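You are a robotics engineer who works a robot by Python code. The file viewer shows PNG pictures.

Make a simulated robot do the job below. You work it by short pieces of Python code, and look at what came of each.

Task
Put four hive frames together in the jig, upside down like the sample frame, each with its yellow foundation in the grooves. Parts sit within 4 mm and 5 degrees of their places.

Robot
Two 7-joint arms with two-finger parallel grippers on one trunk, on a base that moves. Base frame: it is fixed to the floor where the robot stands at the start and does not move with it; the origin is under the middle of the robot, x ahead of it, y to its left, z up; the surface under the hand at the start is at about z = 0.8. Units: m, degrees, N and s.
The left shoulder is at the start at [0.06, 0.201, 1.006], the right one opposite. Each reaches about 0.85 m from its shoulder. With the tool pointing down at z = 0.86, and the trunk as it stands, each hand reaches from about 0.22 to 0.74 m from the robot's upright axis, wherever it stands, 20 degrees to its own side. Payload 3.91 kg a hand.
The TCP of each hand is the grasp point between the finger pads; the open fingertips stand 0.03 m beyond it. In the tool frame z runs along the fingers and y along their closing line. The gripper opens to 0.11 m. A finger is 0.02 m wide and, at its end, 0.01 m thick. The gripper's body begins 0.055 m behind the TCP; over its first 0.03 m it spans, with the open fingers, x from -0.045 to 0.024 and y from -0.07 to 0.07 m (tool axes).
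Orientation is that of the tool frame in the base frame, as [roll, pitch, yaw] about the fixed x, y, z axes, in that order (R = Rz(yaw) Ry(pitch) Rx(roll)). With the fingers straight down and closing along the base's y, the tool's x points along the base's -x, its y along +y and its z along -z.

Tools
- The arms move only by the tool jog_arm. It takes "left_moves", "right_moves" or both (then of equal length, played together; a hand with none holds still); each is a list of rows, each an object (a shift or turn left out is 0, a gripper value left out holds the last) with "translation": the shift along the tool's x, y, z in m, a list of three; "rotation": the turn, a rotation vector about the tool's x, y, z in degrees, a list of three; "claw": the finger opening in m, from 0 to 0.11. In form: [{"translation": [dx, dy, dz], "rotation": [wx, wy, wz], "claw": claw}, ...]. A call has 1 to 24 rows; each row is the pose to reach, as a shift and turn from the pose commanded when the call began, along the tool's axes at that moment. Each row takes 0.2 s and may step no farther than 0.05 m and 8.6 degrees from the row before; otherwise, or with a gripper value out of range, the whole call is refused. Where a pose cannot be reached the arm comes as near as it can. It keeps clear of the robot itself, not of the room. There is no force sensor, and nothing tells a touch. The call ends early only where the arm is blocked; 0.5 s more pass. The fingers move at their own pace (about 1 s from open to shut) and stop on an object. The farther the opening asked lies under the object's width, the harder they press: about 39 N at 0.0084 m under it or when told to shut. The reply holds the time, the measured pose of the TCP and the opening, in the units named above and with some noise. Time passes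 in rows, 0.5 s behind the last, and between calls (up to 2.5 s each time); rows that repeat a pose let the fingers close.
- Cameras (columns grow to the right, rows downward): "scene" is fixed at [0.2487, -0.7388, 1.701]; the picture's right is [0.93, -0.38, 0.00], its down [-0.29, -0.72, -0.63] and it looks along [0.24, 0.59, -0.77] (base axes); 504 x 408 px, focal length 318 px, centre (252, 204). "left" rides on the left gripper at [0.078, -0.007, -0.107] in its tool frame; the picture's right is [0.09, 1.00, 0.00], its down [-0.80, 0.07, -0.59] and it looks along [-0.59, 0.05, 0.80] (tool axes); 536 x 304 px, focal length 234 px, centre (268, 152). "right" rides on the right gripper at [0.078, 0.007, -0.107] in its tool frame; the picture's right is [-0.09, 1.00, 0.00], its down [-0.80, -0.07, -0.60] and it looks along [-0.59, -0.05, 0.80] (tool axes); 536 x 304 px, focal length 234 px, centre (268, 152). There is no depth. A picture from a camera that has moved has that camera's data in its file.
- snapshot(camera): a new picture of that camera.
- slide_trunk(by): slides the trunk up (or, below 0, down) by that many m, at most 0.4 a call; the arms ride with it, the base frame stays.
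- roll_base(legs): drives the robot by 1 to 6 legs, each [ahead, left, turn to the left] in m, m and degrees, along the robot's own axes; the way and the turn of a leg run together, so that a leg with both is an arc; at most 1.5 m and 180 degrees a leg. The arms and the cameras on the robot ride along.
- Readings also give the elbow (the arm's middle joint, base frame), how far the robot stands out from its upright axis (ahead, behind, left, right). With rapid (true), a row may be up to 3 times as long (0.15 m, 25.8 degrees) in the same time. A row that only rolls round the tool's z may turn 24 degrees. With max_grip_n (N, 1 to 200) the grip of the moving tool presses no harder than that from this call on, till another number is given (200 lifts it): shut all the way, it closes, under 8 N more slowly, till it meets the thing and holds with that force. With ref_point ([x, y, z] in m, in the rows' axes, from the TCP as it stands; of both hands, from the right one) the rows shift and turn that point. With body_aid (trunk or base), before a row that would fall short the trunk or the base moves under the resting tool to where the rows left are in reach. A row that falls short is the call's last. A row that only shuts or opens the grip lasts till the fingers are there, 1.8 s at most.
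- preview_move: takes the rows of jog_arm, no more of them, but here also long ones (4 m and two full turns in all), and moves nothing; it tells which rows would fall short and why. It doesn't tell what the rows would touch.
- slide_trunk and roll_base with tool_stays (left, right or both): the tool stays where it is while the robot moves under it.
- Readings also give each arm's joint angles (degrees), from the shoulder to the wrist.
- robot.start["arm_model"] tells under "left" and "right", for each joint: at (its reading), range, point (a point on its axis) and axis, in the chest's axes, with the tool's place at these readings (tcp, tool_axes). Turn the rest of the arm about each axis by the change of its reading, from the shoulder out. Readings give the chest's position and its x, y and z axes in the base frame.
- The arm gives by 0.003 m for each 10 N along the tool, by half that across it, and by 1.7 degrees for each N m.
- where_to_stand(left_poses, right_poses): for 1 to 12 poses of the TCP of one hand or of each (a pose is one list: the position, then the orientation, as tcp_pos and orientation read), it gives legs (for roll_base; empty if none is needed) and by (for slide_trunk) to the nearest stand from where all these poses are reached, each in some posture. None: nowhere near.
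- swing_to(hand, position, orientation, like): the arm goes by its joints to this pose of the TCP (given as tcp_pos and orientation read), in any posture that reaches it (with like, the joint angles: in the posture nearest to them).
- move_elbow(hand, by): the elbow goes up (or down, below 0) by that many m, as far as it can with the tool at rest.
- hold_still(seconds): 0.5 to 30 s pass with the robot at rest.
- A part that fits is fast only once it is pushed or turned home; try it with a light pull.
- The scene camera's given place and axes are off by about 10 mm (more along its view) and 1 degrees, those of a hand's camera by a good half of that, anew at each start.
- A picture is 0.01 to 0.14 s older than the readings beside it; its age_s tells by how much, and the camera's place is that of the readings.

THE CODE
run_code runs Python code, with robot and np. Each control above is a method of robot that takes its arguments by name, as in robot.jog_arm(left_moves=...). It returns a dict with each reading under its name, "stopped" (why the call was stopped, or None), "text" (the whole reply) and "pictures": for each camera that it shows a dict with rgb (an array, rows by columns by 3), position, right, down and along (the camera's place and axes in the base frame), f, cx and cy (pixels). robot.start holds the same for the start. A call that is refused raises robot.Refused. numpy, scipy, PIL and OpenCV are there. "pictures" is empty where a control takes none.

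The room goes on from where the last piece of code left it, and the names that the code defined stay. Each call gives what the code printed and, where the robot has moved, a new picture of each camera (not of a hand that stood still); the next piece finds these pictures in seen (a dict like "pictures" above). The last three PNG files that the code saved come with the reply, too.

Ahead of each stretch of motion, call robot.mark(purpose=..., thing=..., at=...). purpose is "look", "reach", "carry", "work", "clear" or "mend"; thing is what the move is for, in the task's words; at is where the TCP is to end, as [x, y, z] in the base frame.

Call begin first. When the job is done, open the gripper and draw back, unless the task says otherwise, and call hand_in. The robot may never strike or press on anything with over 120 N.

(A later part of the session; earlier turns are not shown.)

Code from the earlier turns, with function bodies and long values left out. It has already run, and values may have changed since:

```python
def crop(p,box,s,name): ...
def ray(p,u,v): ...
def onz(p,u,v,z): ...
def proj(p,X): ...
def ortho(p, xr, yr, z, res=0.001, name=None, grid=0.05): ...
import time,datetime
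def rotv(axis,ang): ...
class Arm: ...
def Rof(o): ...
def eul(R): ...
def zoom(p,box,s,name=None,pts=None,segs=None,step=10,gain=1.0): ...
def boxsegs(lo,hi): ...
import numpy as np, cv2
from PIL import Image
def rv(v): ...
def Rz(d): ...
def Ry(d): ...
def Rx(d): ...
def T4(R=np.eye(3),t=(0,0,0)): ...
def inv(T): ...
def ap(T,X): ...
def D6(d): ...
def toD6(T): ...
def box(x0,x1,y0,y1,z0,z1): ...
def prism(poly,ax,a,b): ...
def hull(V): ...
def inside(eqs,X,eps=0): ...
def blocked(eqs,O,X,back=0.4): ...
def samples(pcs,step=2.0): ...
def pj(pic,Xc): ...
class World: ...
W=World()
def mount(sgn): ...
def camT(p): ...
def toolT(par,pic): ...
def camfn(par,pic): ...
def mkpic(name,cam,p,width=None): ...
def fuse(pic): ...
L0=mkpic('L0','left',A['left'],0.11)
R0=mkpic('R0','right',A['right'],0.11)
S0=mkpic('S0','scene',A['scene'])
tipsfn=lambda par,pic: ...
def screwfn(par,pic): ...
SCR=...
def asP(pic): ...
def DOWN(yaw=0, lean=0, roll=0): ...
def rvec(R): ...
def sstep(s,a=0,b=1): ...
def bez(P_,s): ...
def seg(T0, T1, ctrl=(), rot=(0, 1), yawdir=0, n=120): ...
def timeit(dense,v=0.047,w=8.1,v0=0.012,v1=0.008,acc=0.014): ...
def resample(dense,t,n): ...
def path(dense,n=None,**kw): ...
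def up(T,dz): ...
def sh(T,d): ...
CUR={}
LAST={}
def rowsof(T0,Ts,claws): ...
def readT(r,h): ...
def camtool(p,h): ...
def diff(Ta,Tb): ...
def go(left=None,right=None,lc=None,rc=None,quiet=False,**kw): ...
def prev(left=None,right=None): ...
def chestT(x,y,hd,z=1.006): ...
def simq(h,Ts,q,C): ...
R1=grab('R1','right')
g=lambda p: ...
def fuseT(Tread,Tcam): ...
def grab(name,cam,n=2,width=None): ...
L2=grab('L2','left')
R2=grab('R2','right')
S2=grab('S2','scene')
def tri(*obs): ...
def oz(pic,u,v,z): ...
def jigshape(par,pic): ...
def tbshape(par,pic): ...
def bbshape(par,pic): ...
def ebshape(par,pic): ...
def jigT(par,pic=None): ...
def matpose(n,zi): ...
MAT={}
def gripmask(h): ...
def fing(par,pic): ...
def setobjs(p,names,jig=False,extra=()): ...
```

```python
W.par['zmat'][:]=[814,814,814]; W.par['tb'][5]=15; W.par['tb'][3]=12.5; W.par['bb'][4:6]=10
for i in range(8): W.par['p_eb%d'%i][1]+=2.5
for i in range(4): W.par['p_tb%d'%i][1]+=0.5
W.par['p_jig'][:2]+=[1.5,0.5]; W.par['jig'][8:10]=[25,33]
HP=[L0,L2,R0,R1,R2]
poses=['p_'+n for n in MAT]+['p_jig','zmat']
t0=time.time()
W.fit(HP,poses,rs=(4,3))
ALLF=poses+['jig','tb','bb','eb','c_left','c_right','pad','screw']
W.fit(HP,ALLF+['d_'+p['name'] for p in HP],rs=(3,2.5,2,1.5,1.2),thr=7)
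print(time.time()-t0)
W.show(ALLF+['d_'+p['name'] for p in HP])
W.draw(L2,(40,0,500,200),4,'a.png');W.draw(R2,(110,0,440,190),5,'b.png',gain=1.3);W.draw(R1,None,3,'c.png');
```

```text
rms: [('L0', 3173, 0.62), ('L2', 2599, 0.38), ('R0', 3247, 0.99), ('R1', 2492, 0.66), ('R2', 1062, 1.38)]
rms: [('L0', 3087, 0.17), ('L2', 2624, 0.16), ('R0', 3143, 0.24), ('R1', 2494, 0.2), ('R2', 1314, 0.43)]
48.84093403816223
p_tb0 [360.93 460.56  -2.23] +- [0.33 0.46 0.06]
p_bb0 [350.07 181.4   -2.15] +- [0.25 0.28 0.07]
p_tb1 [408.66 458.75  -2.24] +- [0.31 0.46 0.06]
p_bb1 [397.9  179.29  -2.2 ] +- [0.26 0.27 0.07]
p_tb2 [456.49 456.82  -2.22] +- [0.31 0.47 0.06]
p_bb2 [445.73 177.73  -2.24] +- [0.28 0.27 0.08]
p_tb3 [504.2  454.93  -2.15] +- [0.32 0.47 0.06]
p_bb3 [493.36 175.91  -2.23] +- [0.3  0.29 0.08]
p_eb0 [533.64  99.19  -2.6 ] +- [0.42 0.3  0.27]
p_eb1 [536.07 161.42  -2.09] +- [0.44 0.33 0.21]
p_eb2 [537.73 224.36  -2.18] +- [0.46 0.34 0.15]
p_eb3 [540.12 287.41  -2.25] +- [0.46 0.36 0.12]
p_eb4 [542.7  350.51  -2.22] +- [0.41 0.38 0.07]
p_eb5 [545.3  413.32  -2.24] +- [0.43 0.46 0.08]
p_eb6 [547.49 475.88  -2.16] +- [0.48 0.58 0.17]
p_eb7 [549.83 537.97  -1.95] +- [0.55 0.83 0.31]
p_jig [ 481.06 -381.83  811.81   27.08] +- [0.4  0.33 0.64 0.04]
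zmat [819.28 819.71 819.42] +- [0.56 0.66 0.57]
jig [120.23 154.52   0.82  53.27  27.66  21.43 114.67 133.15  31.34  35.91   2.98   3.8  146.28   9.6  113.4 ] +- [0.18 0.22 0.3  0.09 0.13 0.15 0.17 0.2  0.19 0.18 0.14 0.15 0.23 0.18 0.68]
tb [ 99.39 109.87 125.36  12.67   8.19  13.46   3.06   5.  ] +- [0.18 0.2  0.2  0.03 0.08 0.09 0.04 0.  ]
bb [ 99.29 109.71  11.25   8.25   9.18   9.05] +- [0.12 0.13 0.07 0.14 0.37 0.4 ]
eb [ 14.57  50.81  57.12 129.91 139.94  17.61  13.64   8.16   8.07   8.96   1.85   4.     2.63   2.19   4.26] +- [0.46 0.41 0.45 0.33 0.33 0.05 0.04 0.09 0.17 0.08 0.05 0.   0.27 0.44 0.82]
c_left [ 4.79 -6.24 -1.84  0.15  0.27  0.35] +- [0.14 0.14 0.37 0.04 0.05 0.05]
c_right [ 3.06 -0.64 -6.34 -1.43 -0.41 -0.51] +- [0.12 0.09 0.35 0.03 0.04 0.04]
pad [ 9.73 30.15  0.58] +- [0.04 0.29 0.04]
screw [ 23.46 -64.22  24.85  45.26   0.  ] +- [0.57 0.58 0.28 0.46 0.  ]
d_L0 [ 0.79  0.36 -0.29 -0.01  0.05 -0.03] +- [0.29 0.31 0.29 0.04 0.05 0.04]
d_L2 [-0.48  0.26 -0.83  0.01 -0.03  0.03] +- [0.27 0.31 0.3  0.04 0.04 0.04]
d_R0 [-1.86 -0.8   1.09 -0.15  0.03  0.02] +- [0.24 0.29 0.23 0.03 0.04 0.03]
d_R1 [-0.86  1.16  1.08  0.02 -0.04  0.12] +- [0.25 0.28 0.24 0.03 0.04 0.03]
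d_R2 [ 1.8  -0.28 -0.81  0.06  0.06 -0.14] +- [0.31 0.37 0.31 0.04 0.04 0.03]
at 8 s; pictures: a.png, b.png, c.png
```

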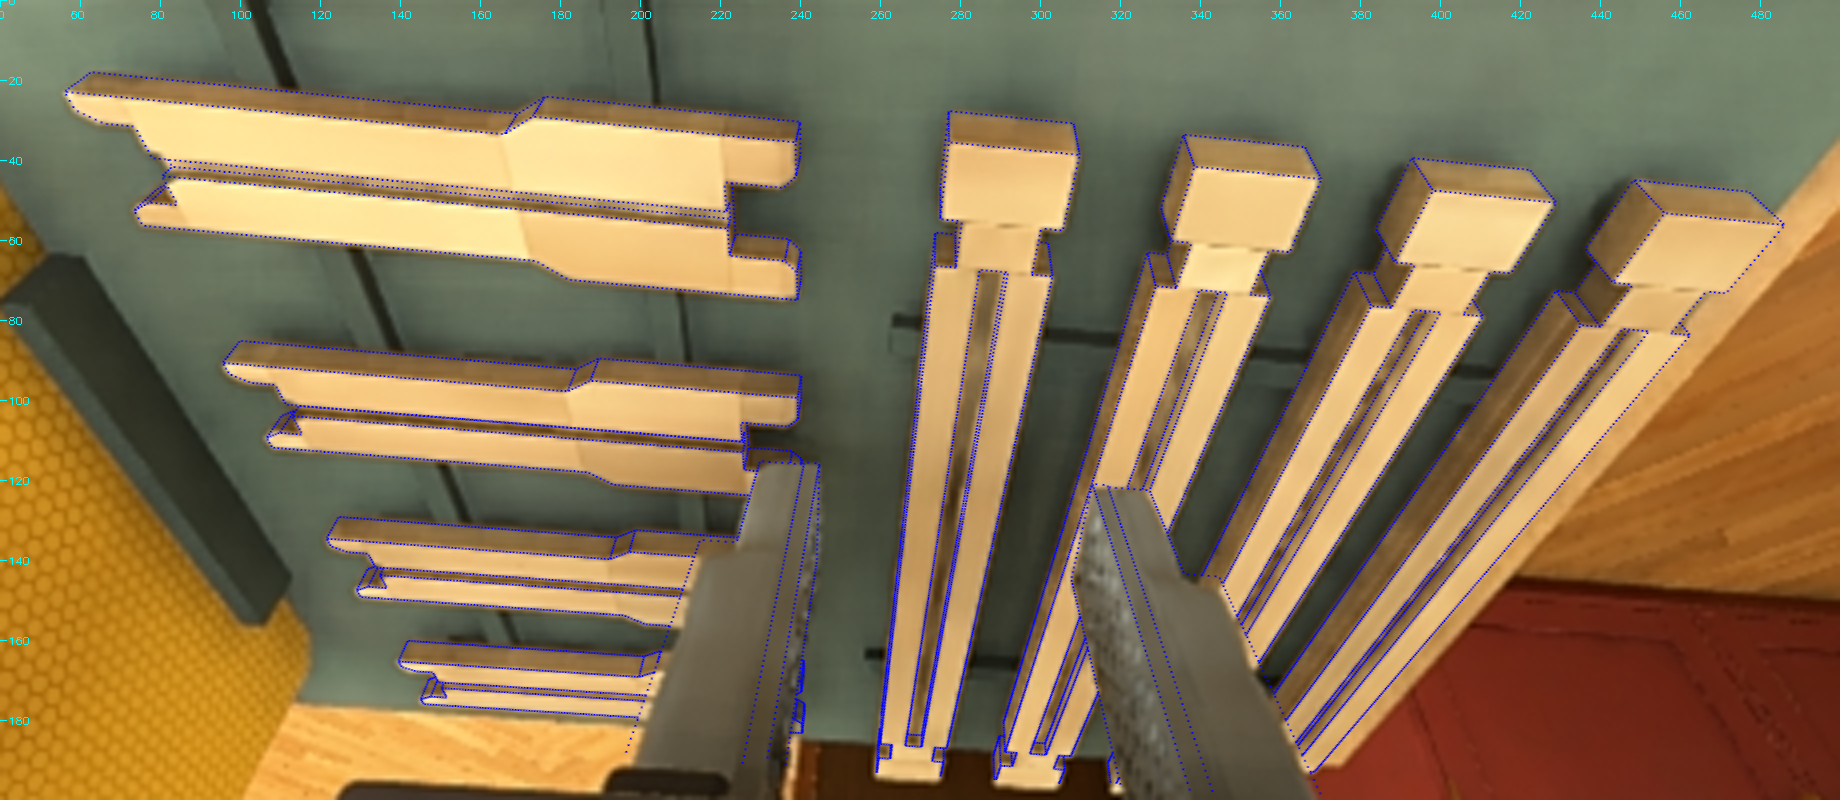

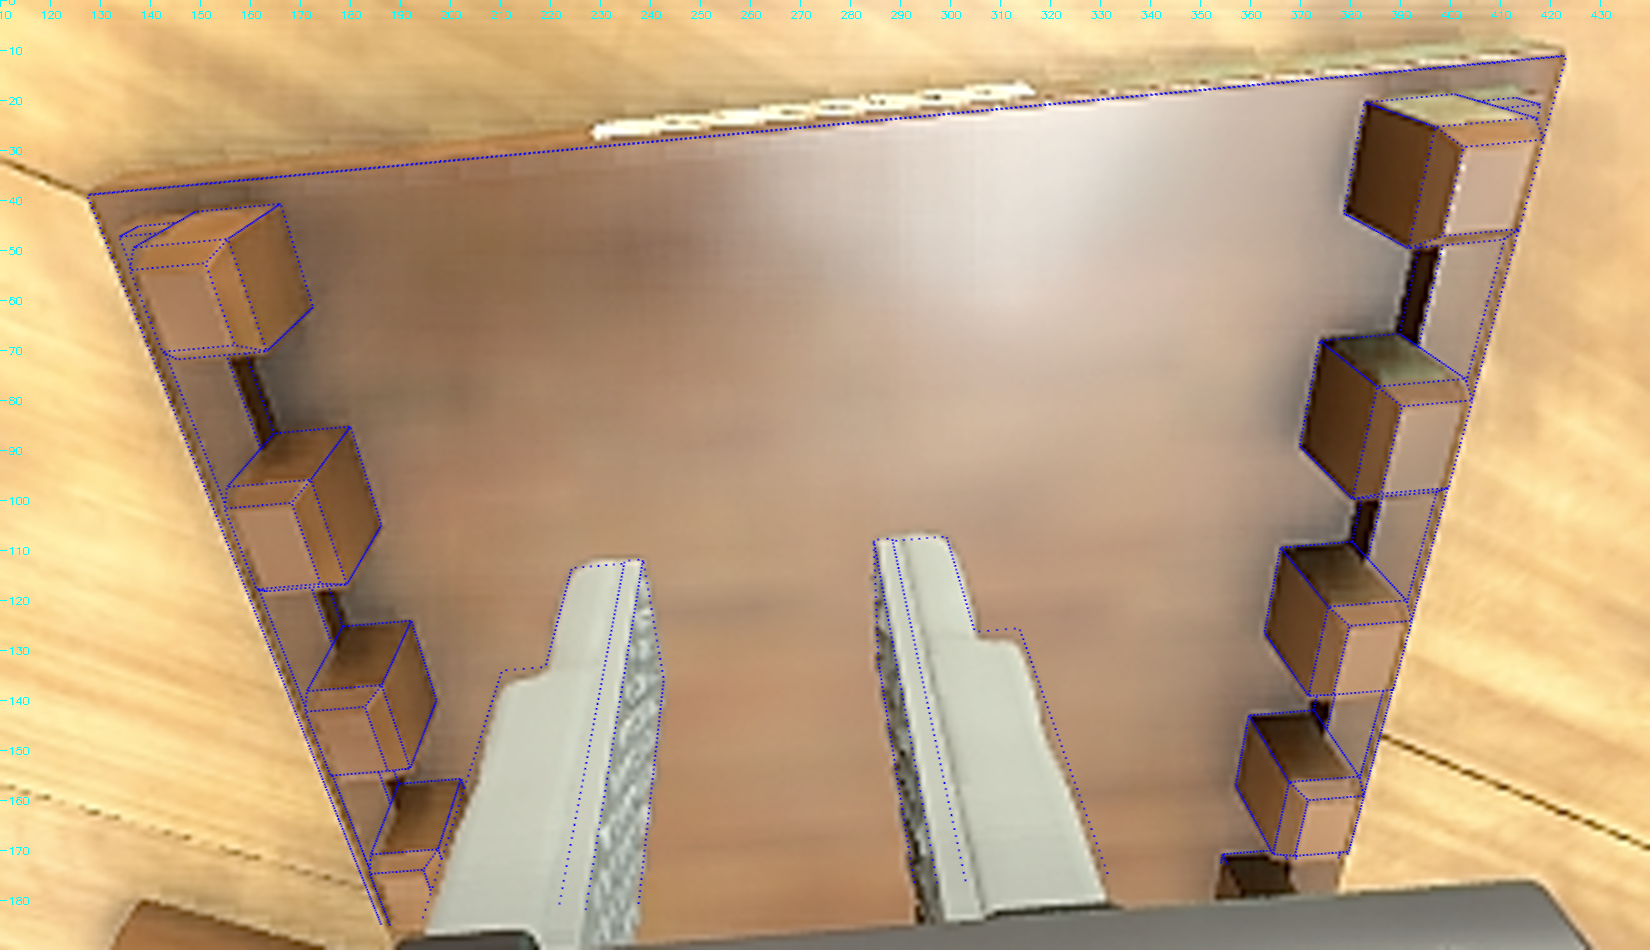

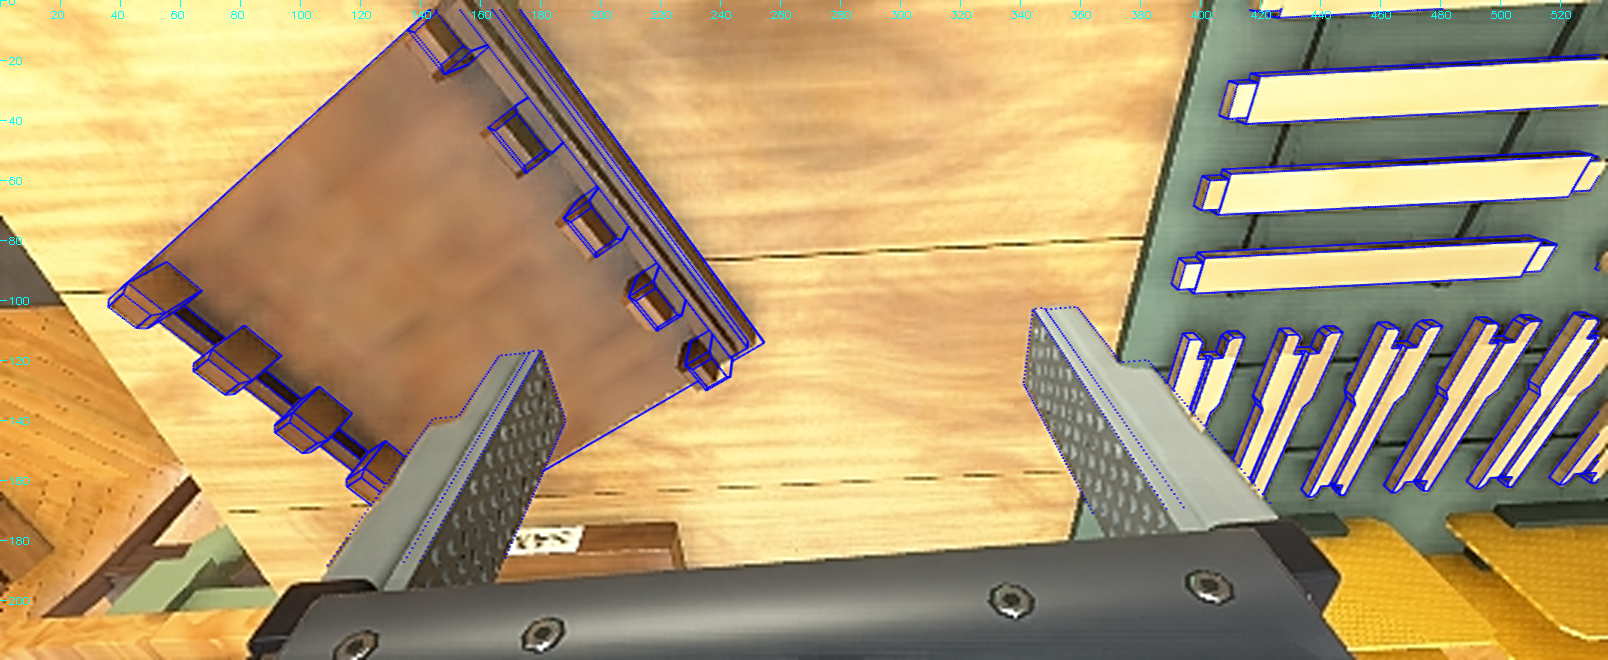

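```python
def jpt(spec):
    def f(par,pic):
        hx,hy,t,pitch,gap,wo,yi,yo,h1,h2,cs,ci,ro,rh,rx=par['jig']; o=[]
        for s_,k,kind,nf in spec:
            a=k*pitch-(pitch-gap)/2; b=k*pitch+(pitch-gap)/2
            if k==-2: a=b-wo
            if k==2: b=a+wo
            if kind=='bi': o.append([(a,b)[nf],s_*yi,0])
            if kind=='ti': o.append([(a+cs,b-cs)[nf],s_*(yi+ci),h2])
            if kind=='to': o.append([(a+cs,b-cs)[nf],s_*yo,h2])
            if kind=='pl': o.append([(-hx,hx)[nf],s_*hy,0])
        return ap(jigT(par),np.array(o)*1e-3)
    return f
sp2=[((-1,-2,'bi',0),(165.7,41)),((-1,-2,'bi',1),(172,61.7)),((-1,-2,'ti',0),(150.7,53.7)),((-1,-2,'ti',1),(156.5,71)),((-1,-2,'to',0),(138,54.5)),((-1,-1,'bi',0),(179.8,85)),((-1,-1,'bi',1),(186,105.5)),((-1,-1,'ti',0),(168,101)),
((1,-2,'bi',0),(383.3,20)),((1,-2,'bi',1),(379,42.3)),((1,-2,'ti',0),(402.6,29)),((1,-2,'ti',1),(399,47.7)),((1,-1,'bi',0),(374.5,67.7)),((1,-1,'bi',1),(370,89.3)),((1,-1,'ti',0),(390,80.7)),((1,-1,'to',0),(402.3,80)),((-1,0,'pl',0),(127.7,39)),((1,0,'pl',0),(422.7,10.5))]
sp1=[((-1,-2,'bi',0),(55.5,88.3)),((-1,-2,'bi',1),(66.8,97.2)),((-1,-1,'bi',0),(81,108.7)),((-1,-1,'bi',1),(93,118.5)),((-1,0,'bi',0),(105.5,129)),((-1,0,'bi',1),(116.7,138)),
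((1,-1,'to',0),(166,42.3)),((1,-1,'ti',0),(162,45.5)),((1,-1,'to',1),(176,55.3)),((1,-1,'ti',1),(172.7,59)),((1,0,'to',0),(190,72)),((1,0,'ti',0),(186.5,75.5)),((1,0,'to',1),(200,83.5)),((1,0,'ti',1),(196.5,86.5)),((1,0,'pl',1),(252,114.7))]
for p in (R0,R1,R2): W.par['d_'+p['name']][:]=0; p['m']=[]
R2['pts'].append((jpt([a for a,b in sp2]),[b for a,b in sp2],1)); R1['pts'].append((jpt([a for a,b in sp1]),[b for a,b in sp1],1))
W.prior['jig'][1][:]=[10,10,5,3,3,3,10,10,8,8,2,2,10,5,10]; W.prior['p_jig'][1][:]=[20,20,20,3]
W.solve([R1,R2],['jig','p_jig'],cs=5,iters=8); W.show(['jig','p_jig'])
print(W.resid(R1,W.par,True).round(1),W.resid(R2,W.par,True).round(1))
W.draw(R2,(110,0,440,190),5,'b.png',gain=1.3);W.draw(R1,(20,0,280,190),6,'c.png');
```

```text
jig [117.25 150.09  12.    52.08  26.43  20.67 111.97 124.76  24.    38.49   2.28   2.31 142.     8.   113.  ] +- [ 0.37  0.43  5.    0.2   0.36  0.35  0.3   0.28  8.    0.58  0.21  0.34 10.    5.   10.  ]
p_jig [ 478.98 -382.91  818.14   27.12] +- [0.23 0.16 0.51 0.05]
[-0.1  0.5  0.   0.2  0.4 -0.2  0.4 -0.1 -0.1 -0.1  0.   0.3 -0.4  0.1  0.1  0.5 -0.2 -0.  -0.3  0.1  0.3 -0.7 -0.9  0.2  1.  -0.7 -0.9 -0.5  1.4  0.3 -0.1
  0.4  0.6  0.  -0.9  0.4 -0.3  0.3] [-0.1  0.5  0.   0.2  0.4 -0.2  0.4 -0.1 -0.1  0.2  0.1 -0.  -0.3 -0.4  0.3  0.   1.1 -0.1 -0.2  0.1  0.  -0.2 -0.2  0.1 -0.4  0.1 -0.2 -0.2  0.7  0.1 -0.3
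  0.6 -0.4 -0.5  0.1 -0.5  1.   0.3 -0.8  0.  -0.3  0.3 -0.1 -0.1]
at 8 s; pictures: b.png, c.png
```

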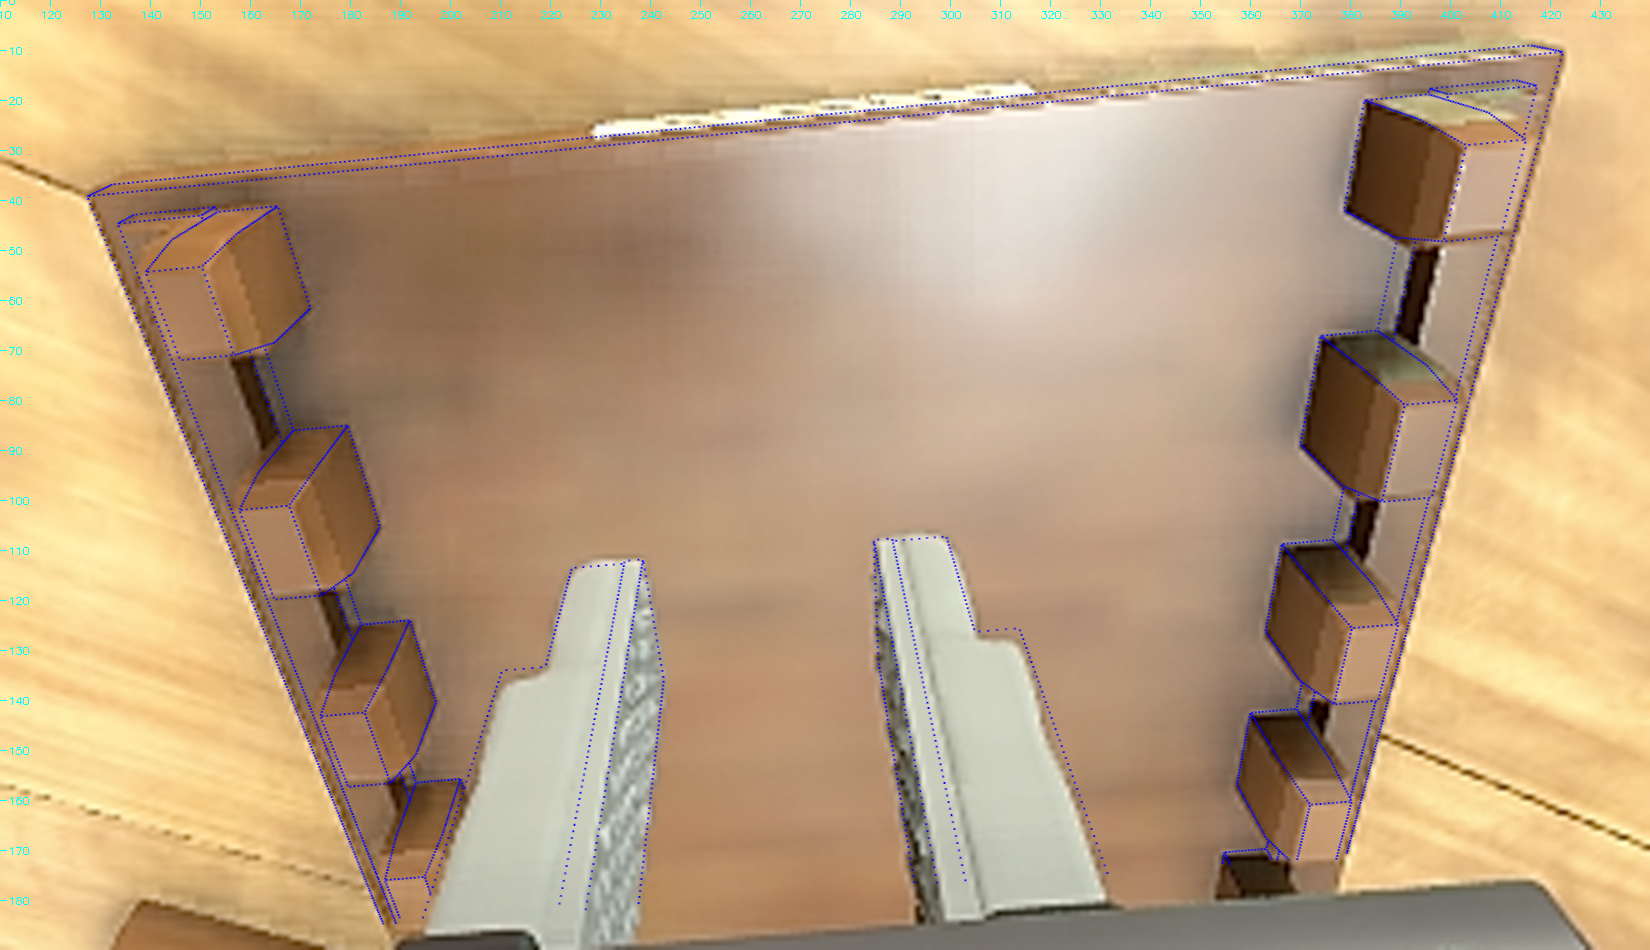

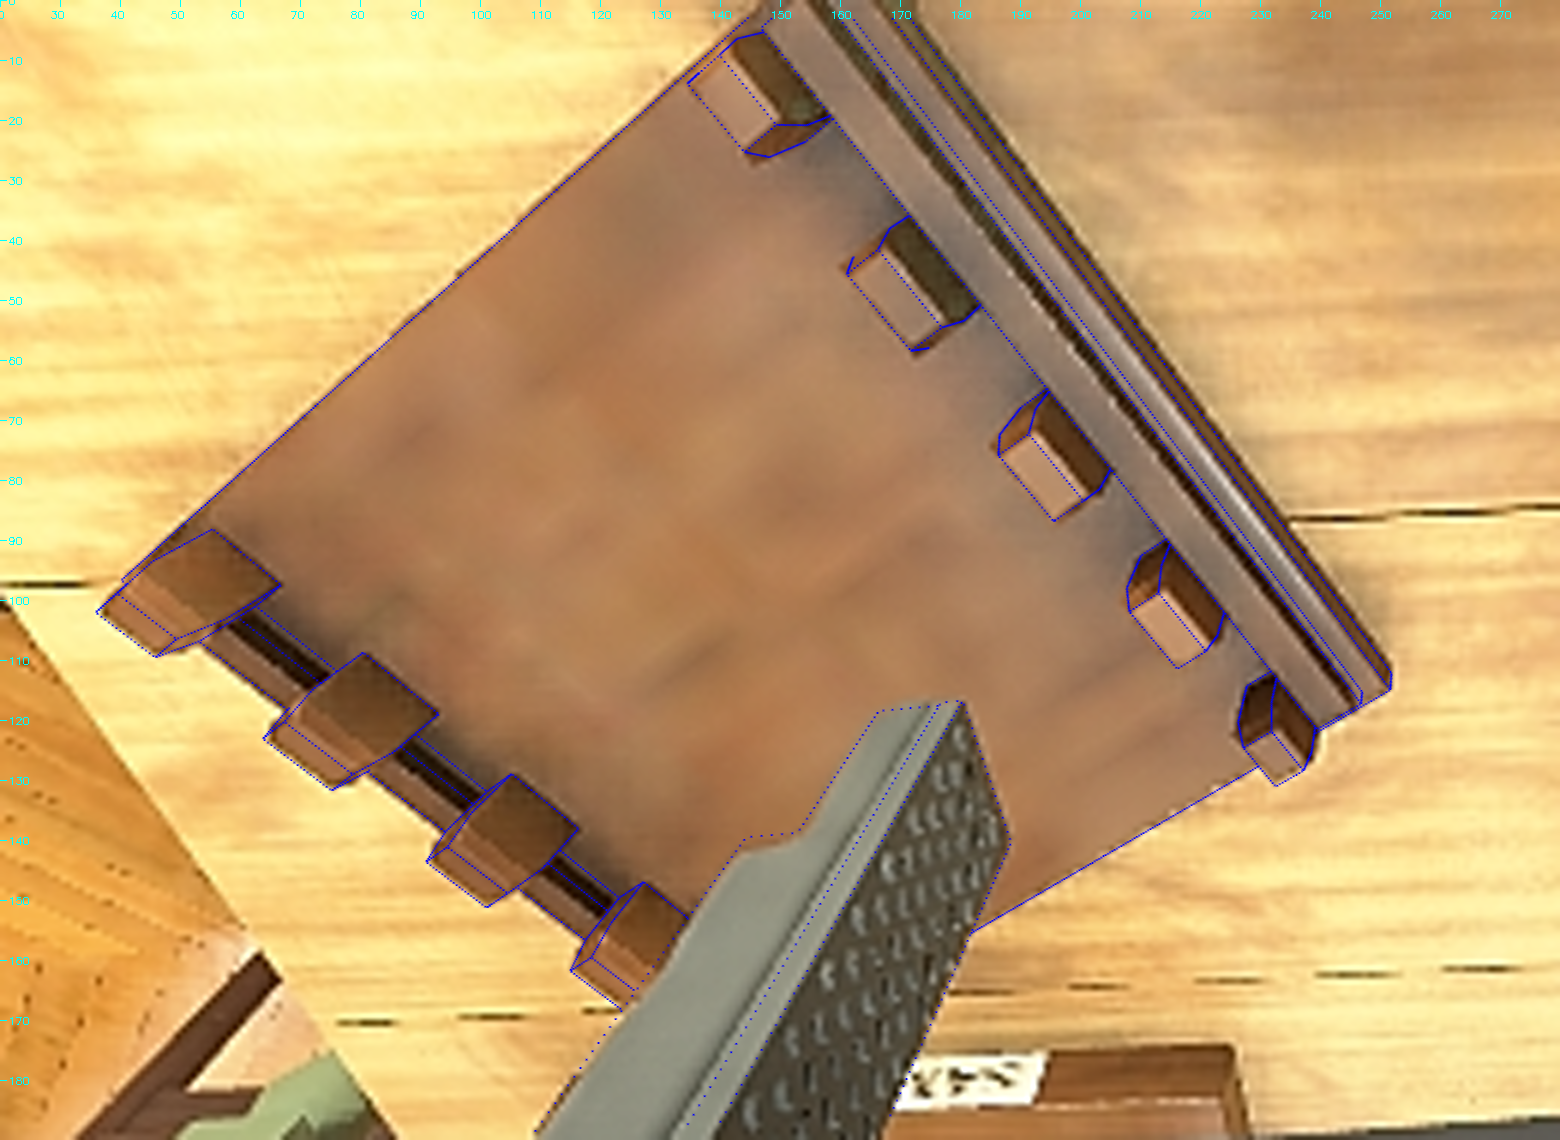

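```python
def jigshape(par,pic):
    hx,hy,t,pitch,gap,wo,yi,yo,h1,h2,cs,ci,ro,rh,rx=par['jig']; ri=par['jig2'][0]; o=[box(-hx,hx,-hy,hy,-t,0)]
    for s_ in (1,-1):
        for k in range(-2,3):
            a=k*pitch-(pitch-gap)/2; b=k*pitch+(pitch-gap)/2
            if k==-2: a=b-wo
            if k==2: b=a+wo
            o.append(np.vstack([box(a,b,s_*yi,s_*yo,0,h1),[[x,s_*y,h2] for x in (a+cs,b-cs) for y in (yi+ci,yo)]]))
        o.append(box(-rx,rx,s_*ri,s_*ro,0,rh))
    return o
W.shapes['jig']=jigshape; W.add('jig2',[128],[3])
W.par['jig'][[2,7,8,12,13,14]]=[19,125.5,31,141,10,111.5]
W.add('jig',W.par['jig'],[3,3,3,1,1,1,2,2,3,3,1,1,3,3,3])
HP=[L0,L2,R0,R1,R2]
W.fit([R0,R1,R2],['jig','jig2','p_jig'],rs=(2,1.5),thr=6)
R1['pts']=R1['pts'][:1];R2['pts']=R2['pts'][:1]
ALLF=poses+['jig','jig2','tb','bb','eb','c_left','c_right','pad','screw']
W.fit(HP,ALLF+['d_'+p['name'] for p in HP],rs=(1.5,1.2,1.2),thr=6)
W.show(['p_jig','zmat','jig','jig2','tb','bb','eb','c_left','c_right','pad','screw','p_tb3','p_eb4']+['d_'+p['name'] for p in HP])
setobjs(S0,[],True); setobjs(S2,list(MAT),False)
W.draw(R2,(110,0,440,190),5,'b.png',gain=1.3);W.draw(S0,(200,200,410,370),6,'c.png');W.draw(S2,(150,70,320,215),7,'a.png');
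```

```text
rms: [('R0', 3278, 0.31), ('R1', 2883, 0.39), ('R2', 1467, 0.51)]
rms: [('L0', 3141, 0.17), ('L2', 2667, 0.15), ('R0', 3268, 0.16), ('R1', 2915, 0.15), ('R2', 1352, 0.27)]
p_jig [ 478.97 -383.36  821.33   27.05] +- [0.37 0.33 0.63 0.04]
zmat [817.61 817.98 817.96] +- [0.55 0.65 0.57]
jig [117.5  148.69  20.09  51.86  26.08  20.71 110.38 126.23  29.98  35.89   3.16   2.89 139.35  11.54 111.59] +- [0.16 0.21 0.29 0.08 0.11 0.14 0.16 0.19 0.2  0.15 0.1  0.12 0.19 0.13 0.3 ]
jig2 [126.64] +- [0.18]
tb [ 99.74 110.24 125.81  12.71   8.22  13.51   3.08   5.  ] +- [0.18 0.2  0.2  0.03 0.08 0.09 0.04 0.  ]
bb [ 99.55 110.06  11.34   8.31   9.4    9.21] +- [0.12 0.13 0.07 0.14 0.37 0.4 ]
eb [ 14.46  50.77  57.93 130.45 140.48  17.66  13.69   8.17   8.1    9.     1.85   4.     2.69   2.25   4.35] +- [0.47 0.41 0.48 0.32 0.33 0.05 0.04 0.09 0.17 0.08 0.05 0.   0.27 0.44 0.82]
c_left [ 4.76 -6.32 -1.62  0.17  0.29  0.31] +- [0.14 0.14 0.36 0.04 0.05 0.05]
c_right [ 3.53 -0.19 -6.12 -1.27 -0.65 -0.43] +- [0.11 0.09 0.35 0.03 0.04 0.04]
pad [ 9.75 30.06  0.58] +- [0.04 0.29 0.04]
screw [ 22.94 -63.6   25.15  45.8    0.  ] +- [0.54 0.56 0.26 0.43 0.  ]
p_tb3 [504.84 455.25  -2.1 ] +- [0.32 0.47 0.06]
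p_eb4 [543.59 350.39  -2.15] +- [0.41 0.37 0.07]
d_L0 [ 0.58  0.34 -0.05 -0.01  0.03 -0.02] +- [0.29 0.3  0.29 0.04 0.05 0.04]
d_L2 [ 0.1  -0.43 -0.32  0.02 -0.02  0.02] +- [0.27 0.31 0.29 0.04 0.04 0.04]
d_R0 [-0.18 -0.15  0.11  0.02  0.01  0.03] +- [0.23 0.28 0.22 0.03 0.04 0.03]
d_R1 [ 0.15 -0.22  0.02  0.05  0.01  0.05] +- [0.24 0.26 0.24 0.03 0.04 0.03]
d_R2 [-0.3   0.02  0.31  0.   -0.02 -0.05] +- [0.3  0.37 0.3  0.04 0.04 0.03]
at 8 s; pictures: b.png, c.png, a.png
```

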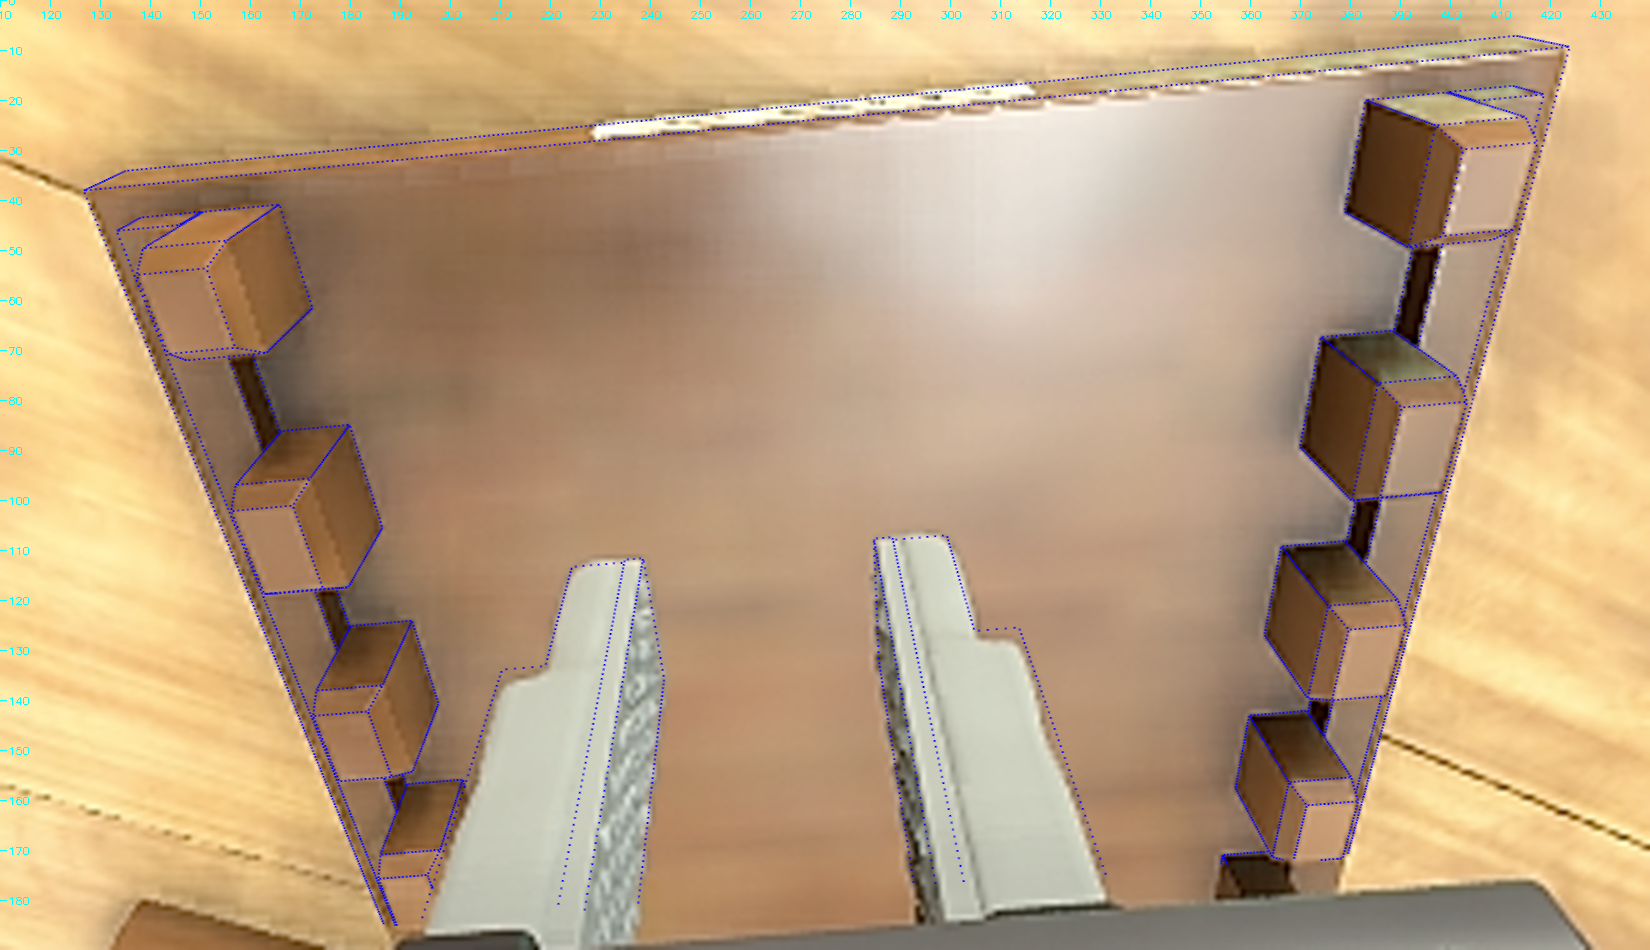

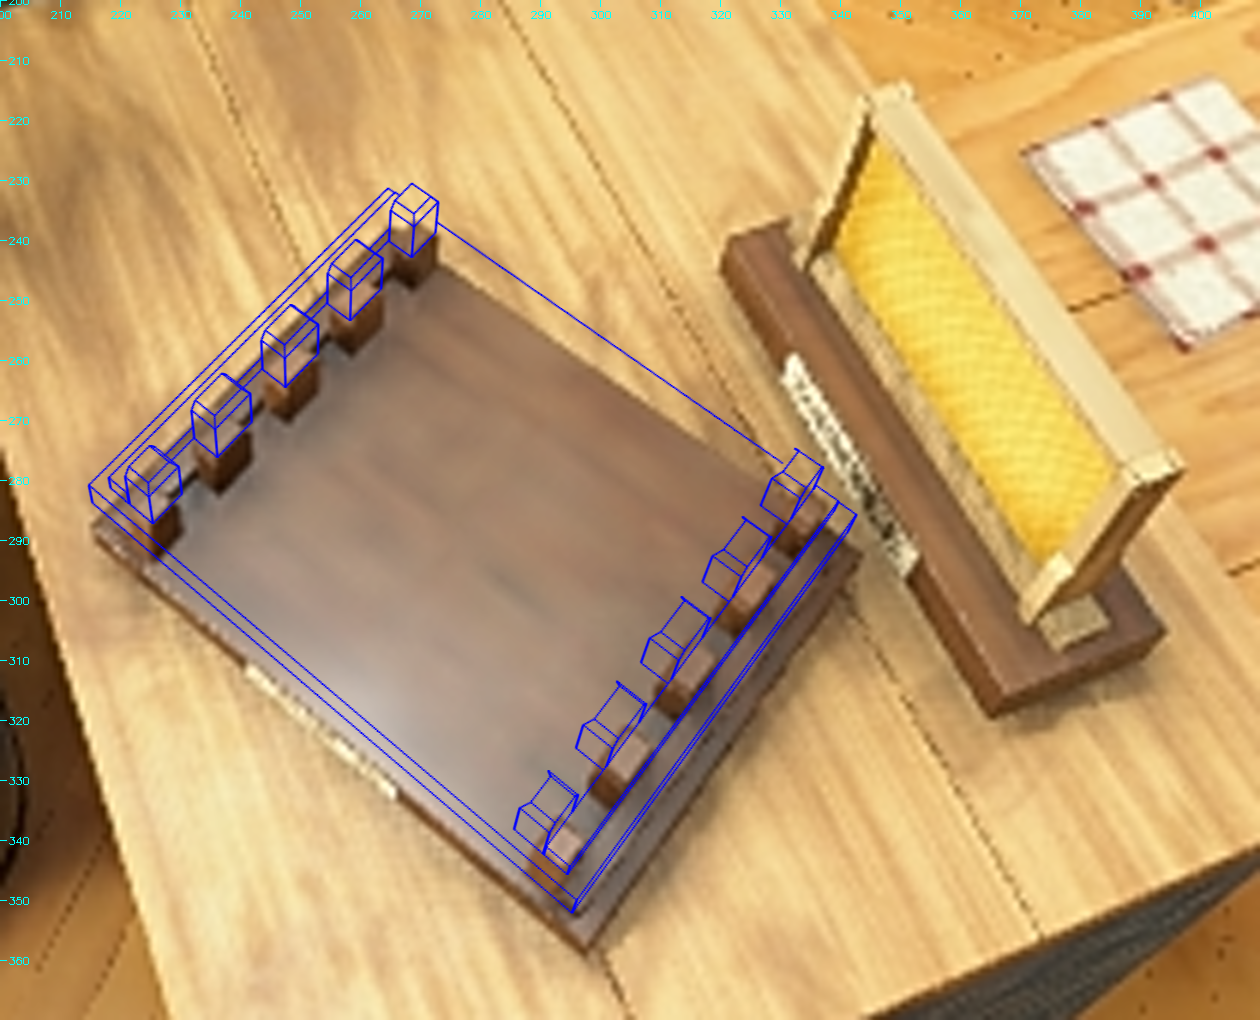

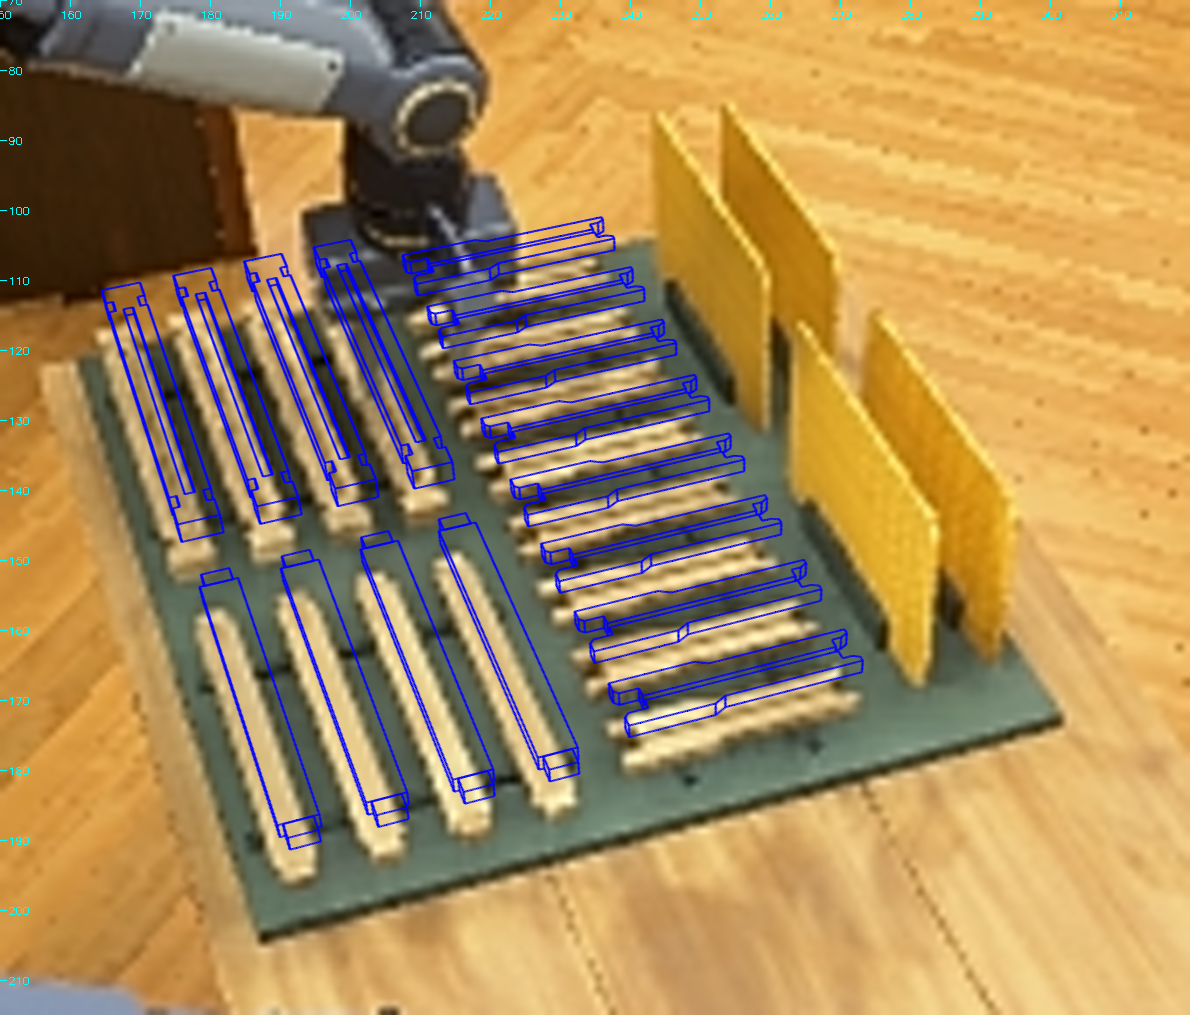

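```python
W.par['c_scene'][3]=1.0
W.fit([S0,S2],['c_scene'],rs=(4,3,2,1.5,1.2),thr=6,sep=1.5,step=4); W.show(['c_scene'])
def J(x,y,z): return ap(jigT(W.par),np.array([x,y,z])*1e-3)
def mm(*a): return np.array(a,float)*1e-3
# grasp of a long bar in its own frame: camera on its -y side, leaning
G_TB=T4(DOWN(90,15),mm(0,0,34.0))
Tg=MAT['tb3'][1](W.par)@G_TB
print(Tg[:3,3])
# command = wanted actual - known offset
OFF={'left':np.array([-0.6,-0.4,-0.3])*1e-3,'right':np.array([-1.2,-0.9,1.2])*1e-3}
TOBS=T4(DOWN(27),J(-35,-210,160))
pl=path(seg(CUR['left'],sh(Tg,-OFF['left']),[Tg[:3,3]+[0,-0.02,0.05]])); pr=path(seg(CUR['right'],TOBS),n=len(pl))
prev(pl,pr)
robot.mark(purpose="reach",thing="top bar of the first hive frame",at=Tg[:3,3].tolist())
r=go(pl+[pl[-1]],pr,lc=[0.044]*len(pl)+[0.0],rc=0.024)
L3=grab('L3','left',3); R3=grab('R3','right',3)
setobjs(L3,list(MAT)); setobjs(R3,[],True)
W.draw(L3,None,3,'a.png');W.draw(R3,None,3,'b.png');
```

```text
rms: [('S0', 752, 0.31), ('S2', 1689, 0.28)]
c_scene [-1.07 -9.83  2.6   0.54  0.08  0.43] +- [1.66 1.21 0.63 0.06 0.08 0.06]
[0.5048 0.4553 0.8516]
every row is in reach
t=10.3 left rows 7 read-cmd [-1.64 -1.45  2.89  0.1   0.09 -0.28] w 0.0241 q [16.4, 38.6, -21.8, 77.8, -21.5, 47.8, 68.4]
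t=10.3 right rows 7 read-cmd [-3.51 -1.    1.07  0.13  0.18 -0.1 ] w 0.024 q [20.0, 37.3, -13.5, 51.7, -9.2, 81.7, -56.6]
at 10 s; pictures: scene, right, left, a.png, b.png
```

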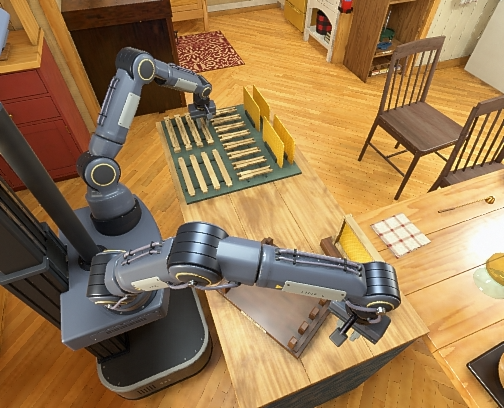

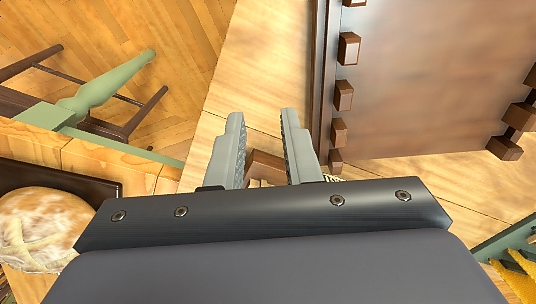

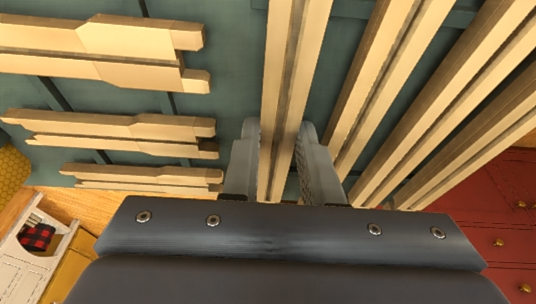

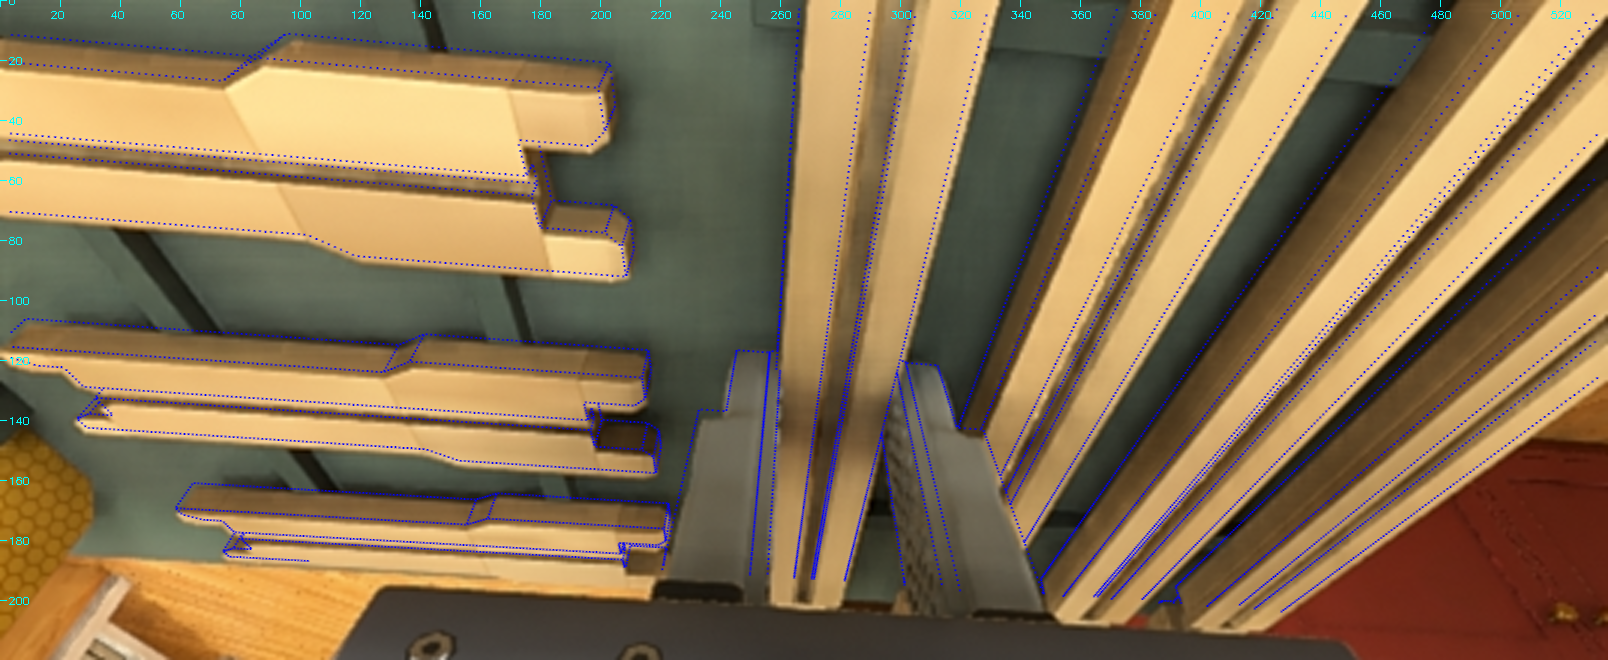

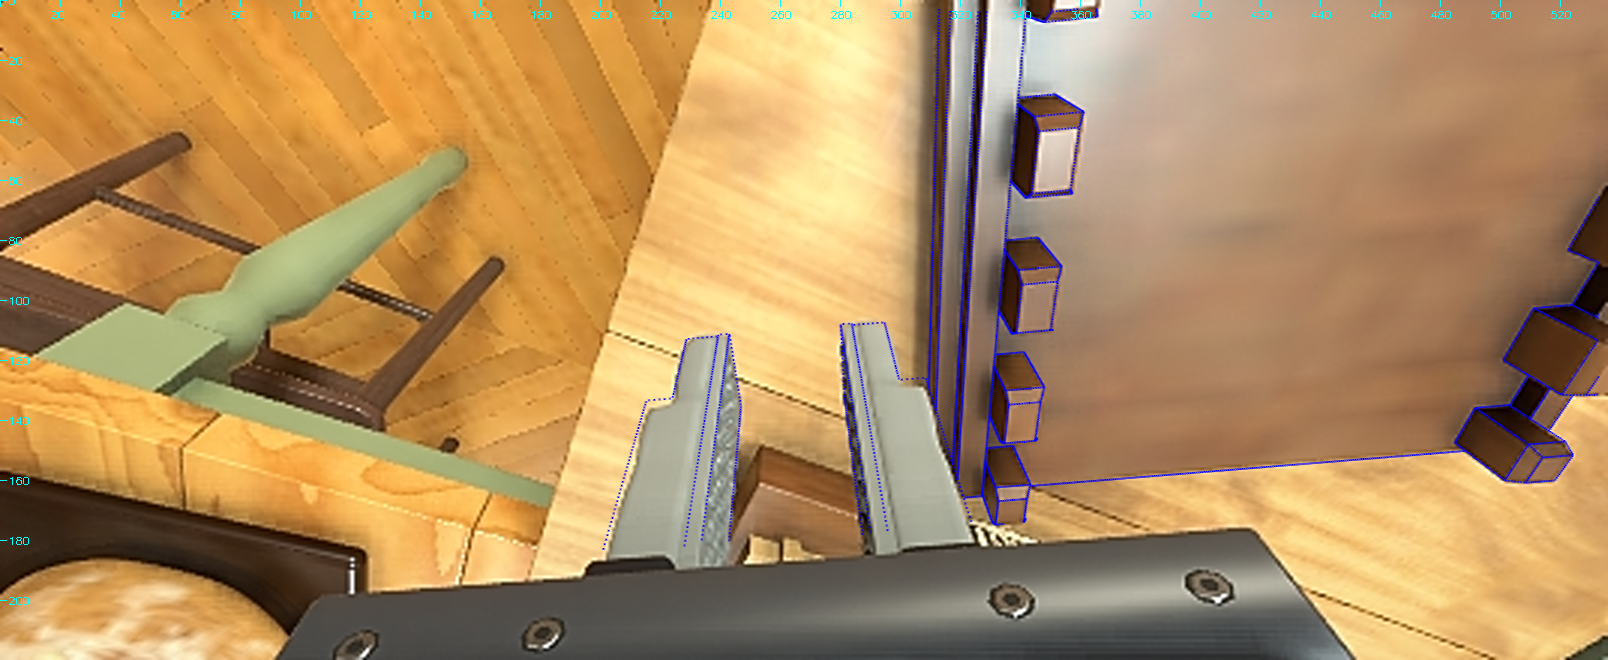

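```python
L3b=grab('L3b','left',3); R3b=grab('R3b','right',3)
for a,b in ((L3,L3b),(R3,R3b)):
    print(diff(a['Tcam'],a['cmd']).round(2),diff(b['Tcam'],b['cmd']).round(2),diff(a['read'],a['cmd']).round(2),cv2.phaseCorrelate(g(a),g(b)))
for h,b in (('left',L3b),('right',R3b)):
    s_=seen[h]; print(h,diff(camtool(s_,h),b['cmd']).round(2),s_['age_s'],cv2.phaseCorrelate(g(s_),g(b)), cv2.phaseCorrelate(g(LAST['r']['pictures'][h]),g(b)),diff(camtool(LAST['r']['pictures'][h],h),b['cmd']).round(2))
print(LAST['r']['text'])
setobjs(L3b,[n for n in MAT if n!='tb3']); setobjs(R3b,[],True)
for p in (L3b,R3b): W.prior['d_'+p['name']][1][:]=[1.5,1.5,1.5,.1,.1,.1]
W.fit([L3b,R3b],['d_L3b','d_R3b'],rs=(3,2,1.5))
for p in (L3b,R3b): print(diff(toolT(W.par,p),p['cmd']).round(2),W.sd['d_'+p['name']])
```

```text
[ 0.76 -0.27  2.38  0.25  0.21 -0.07] [ 0.76 -0.27  2.38  0.25  0.21 -0.07] [-1.64 -1.45  2.89  0.1   0.09 -0.28] ((0.01028698956537255, -0.014402541809069191), 0.9988160191641914)
[-1.44  0.46  2.35  0.1   0.14 -0.09] [-1.44  0.46  2.35  0.1   0.14 -0.09] [-3.51 -1.    1.07  0.13  0.18 -0.1 ] ((-0.0017969742457353277, -0.001139073023018966), 1.0007021642908638)
Traceback (most recent call last):
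  File "code19", line 6, in <module>
    s_=seen[h]; print(h,diff(camtool(s_,h),b['cmd']).round(2),s_['age_s'],cv2.phaseCorrelate(g(s_),g(b)), cv2.phaseCorrelate(g(LAST['r']['pictures'][h]),g(b)),diff(camtool(LAST['r']['pictures'][h],h),b['cmd']).round(2))
                                                                                                                               ~~~~~~~~~~~~~~~~~~~~~^^^
KeyError: 'left'
at 10 s; pictures: none, as the robot has not moved
```

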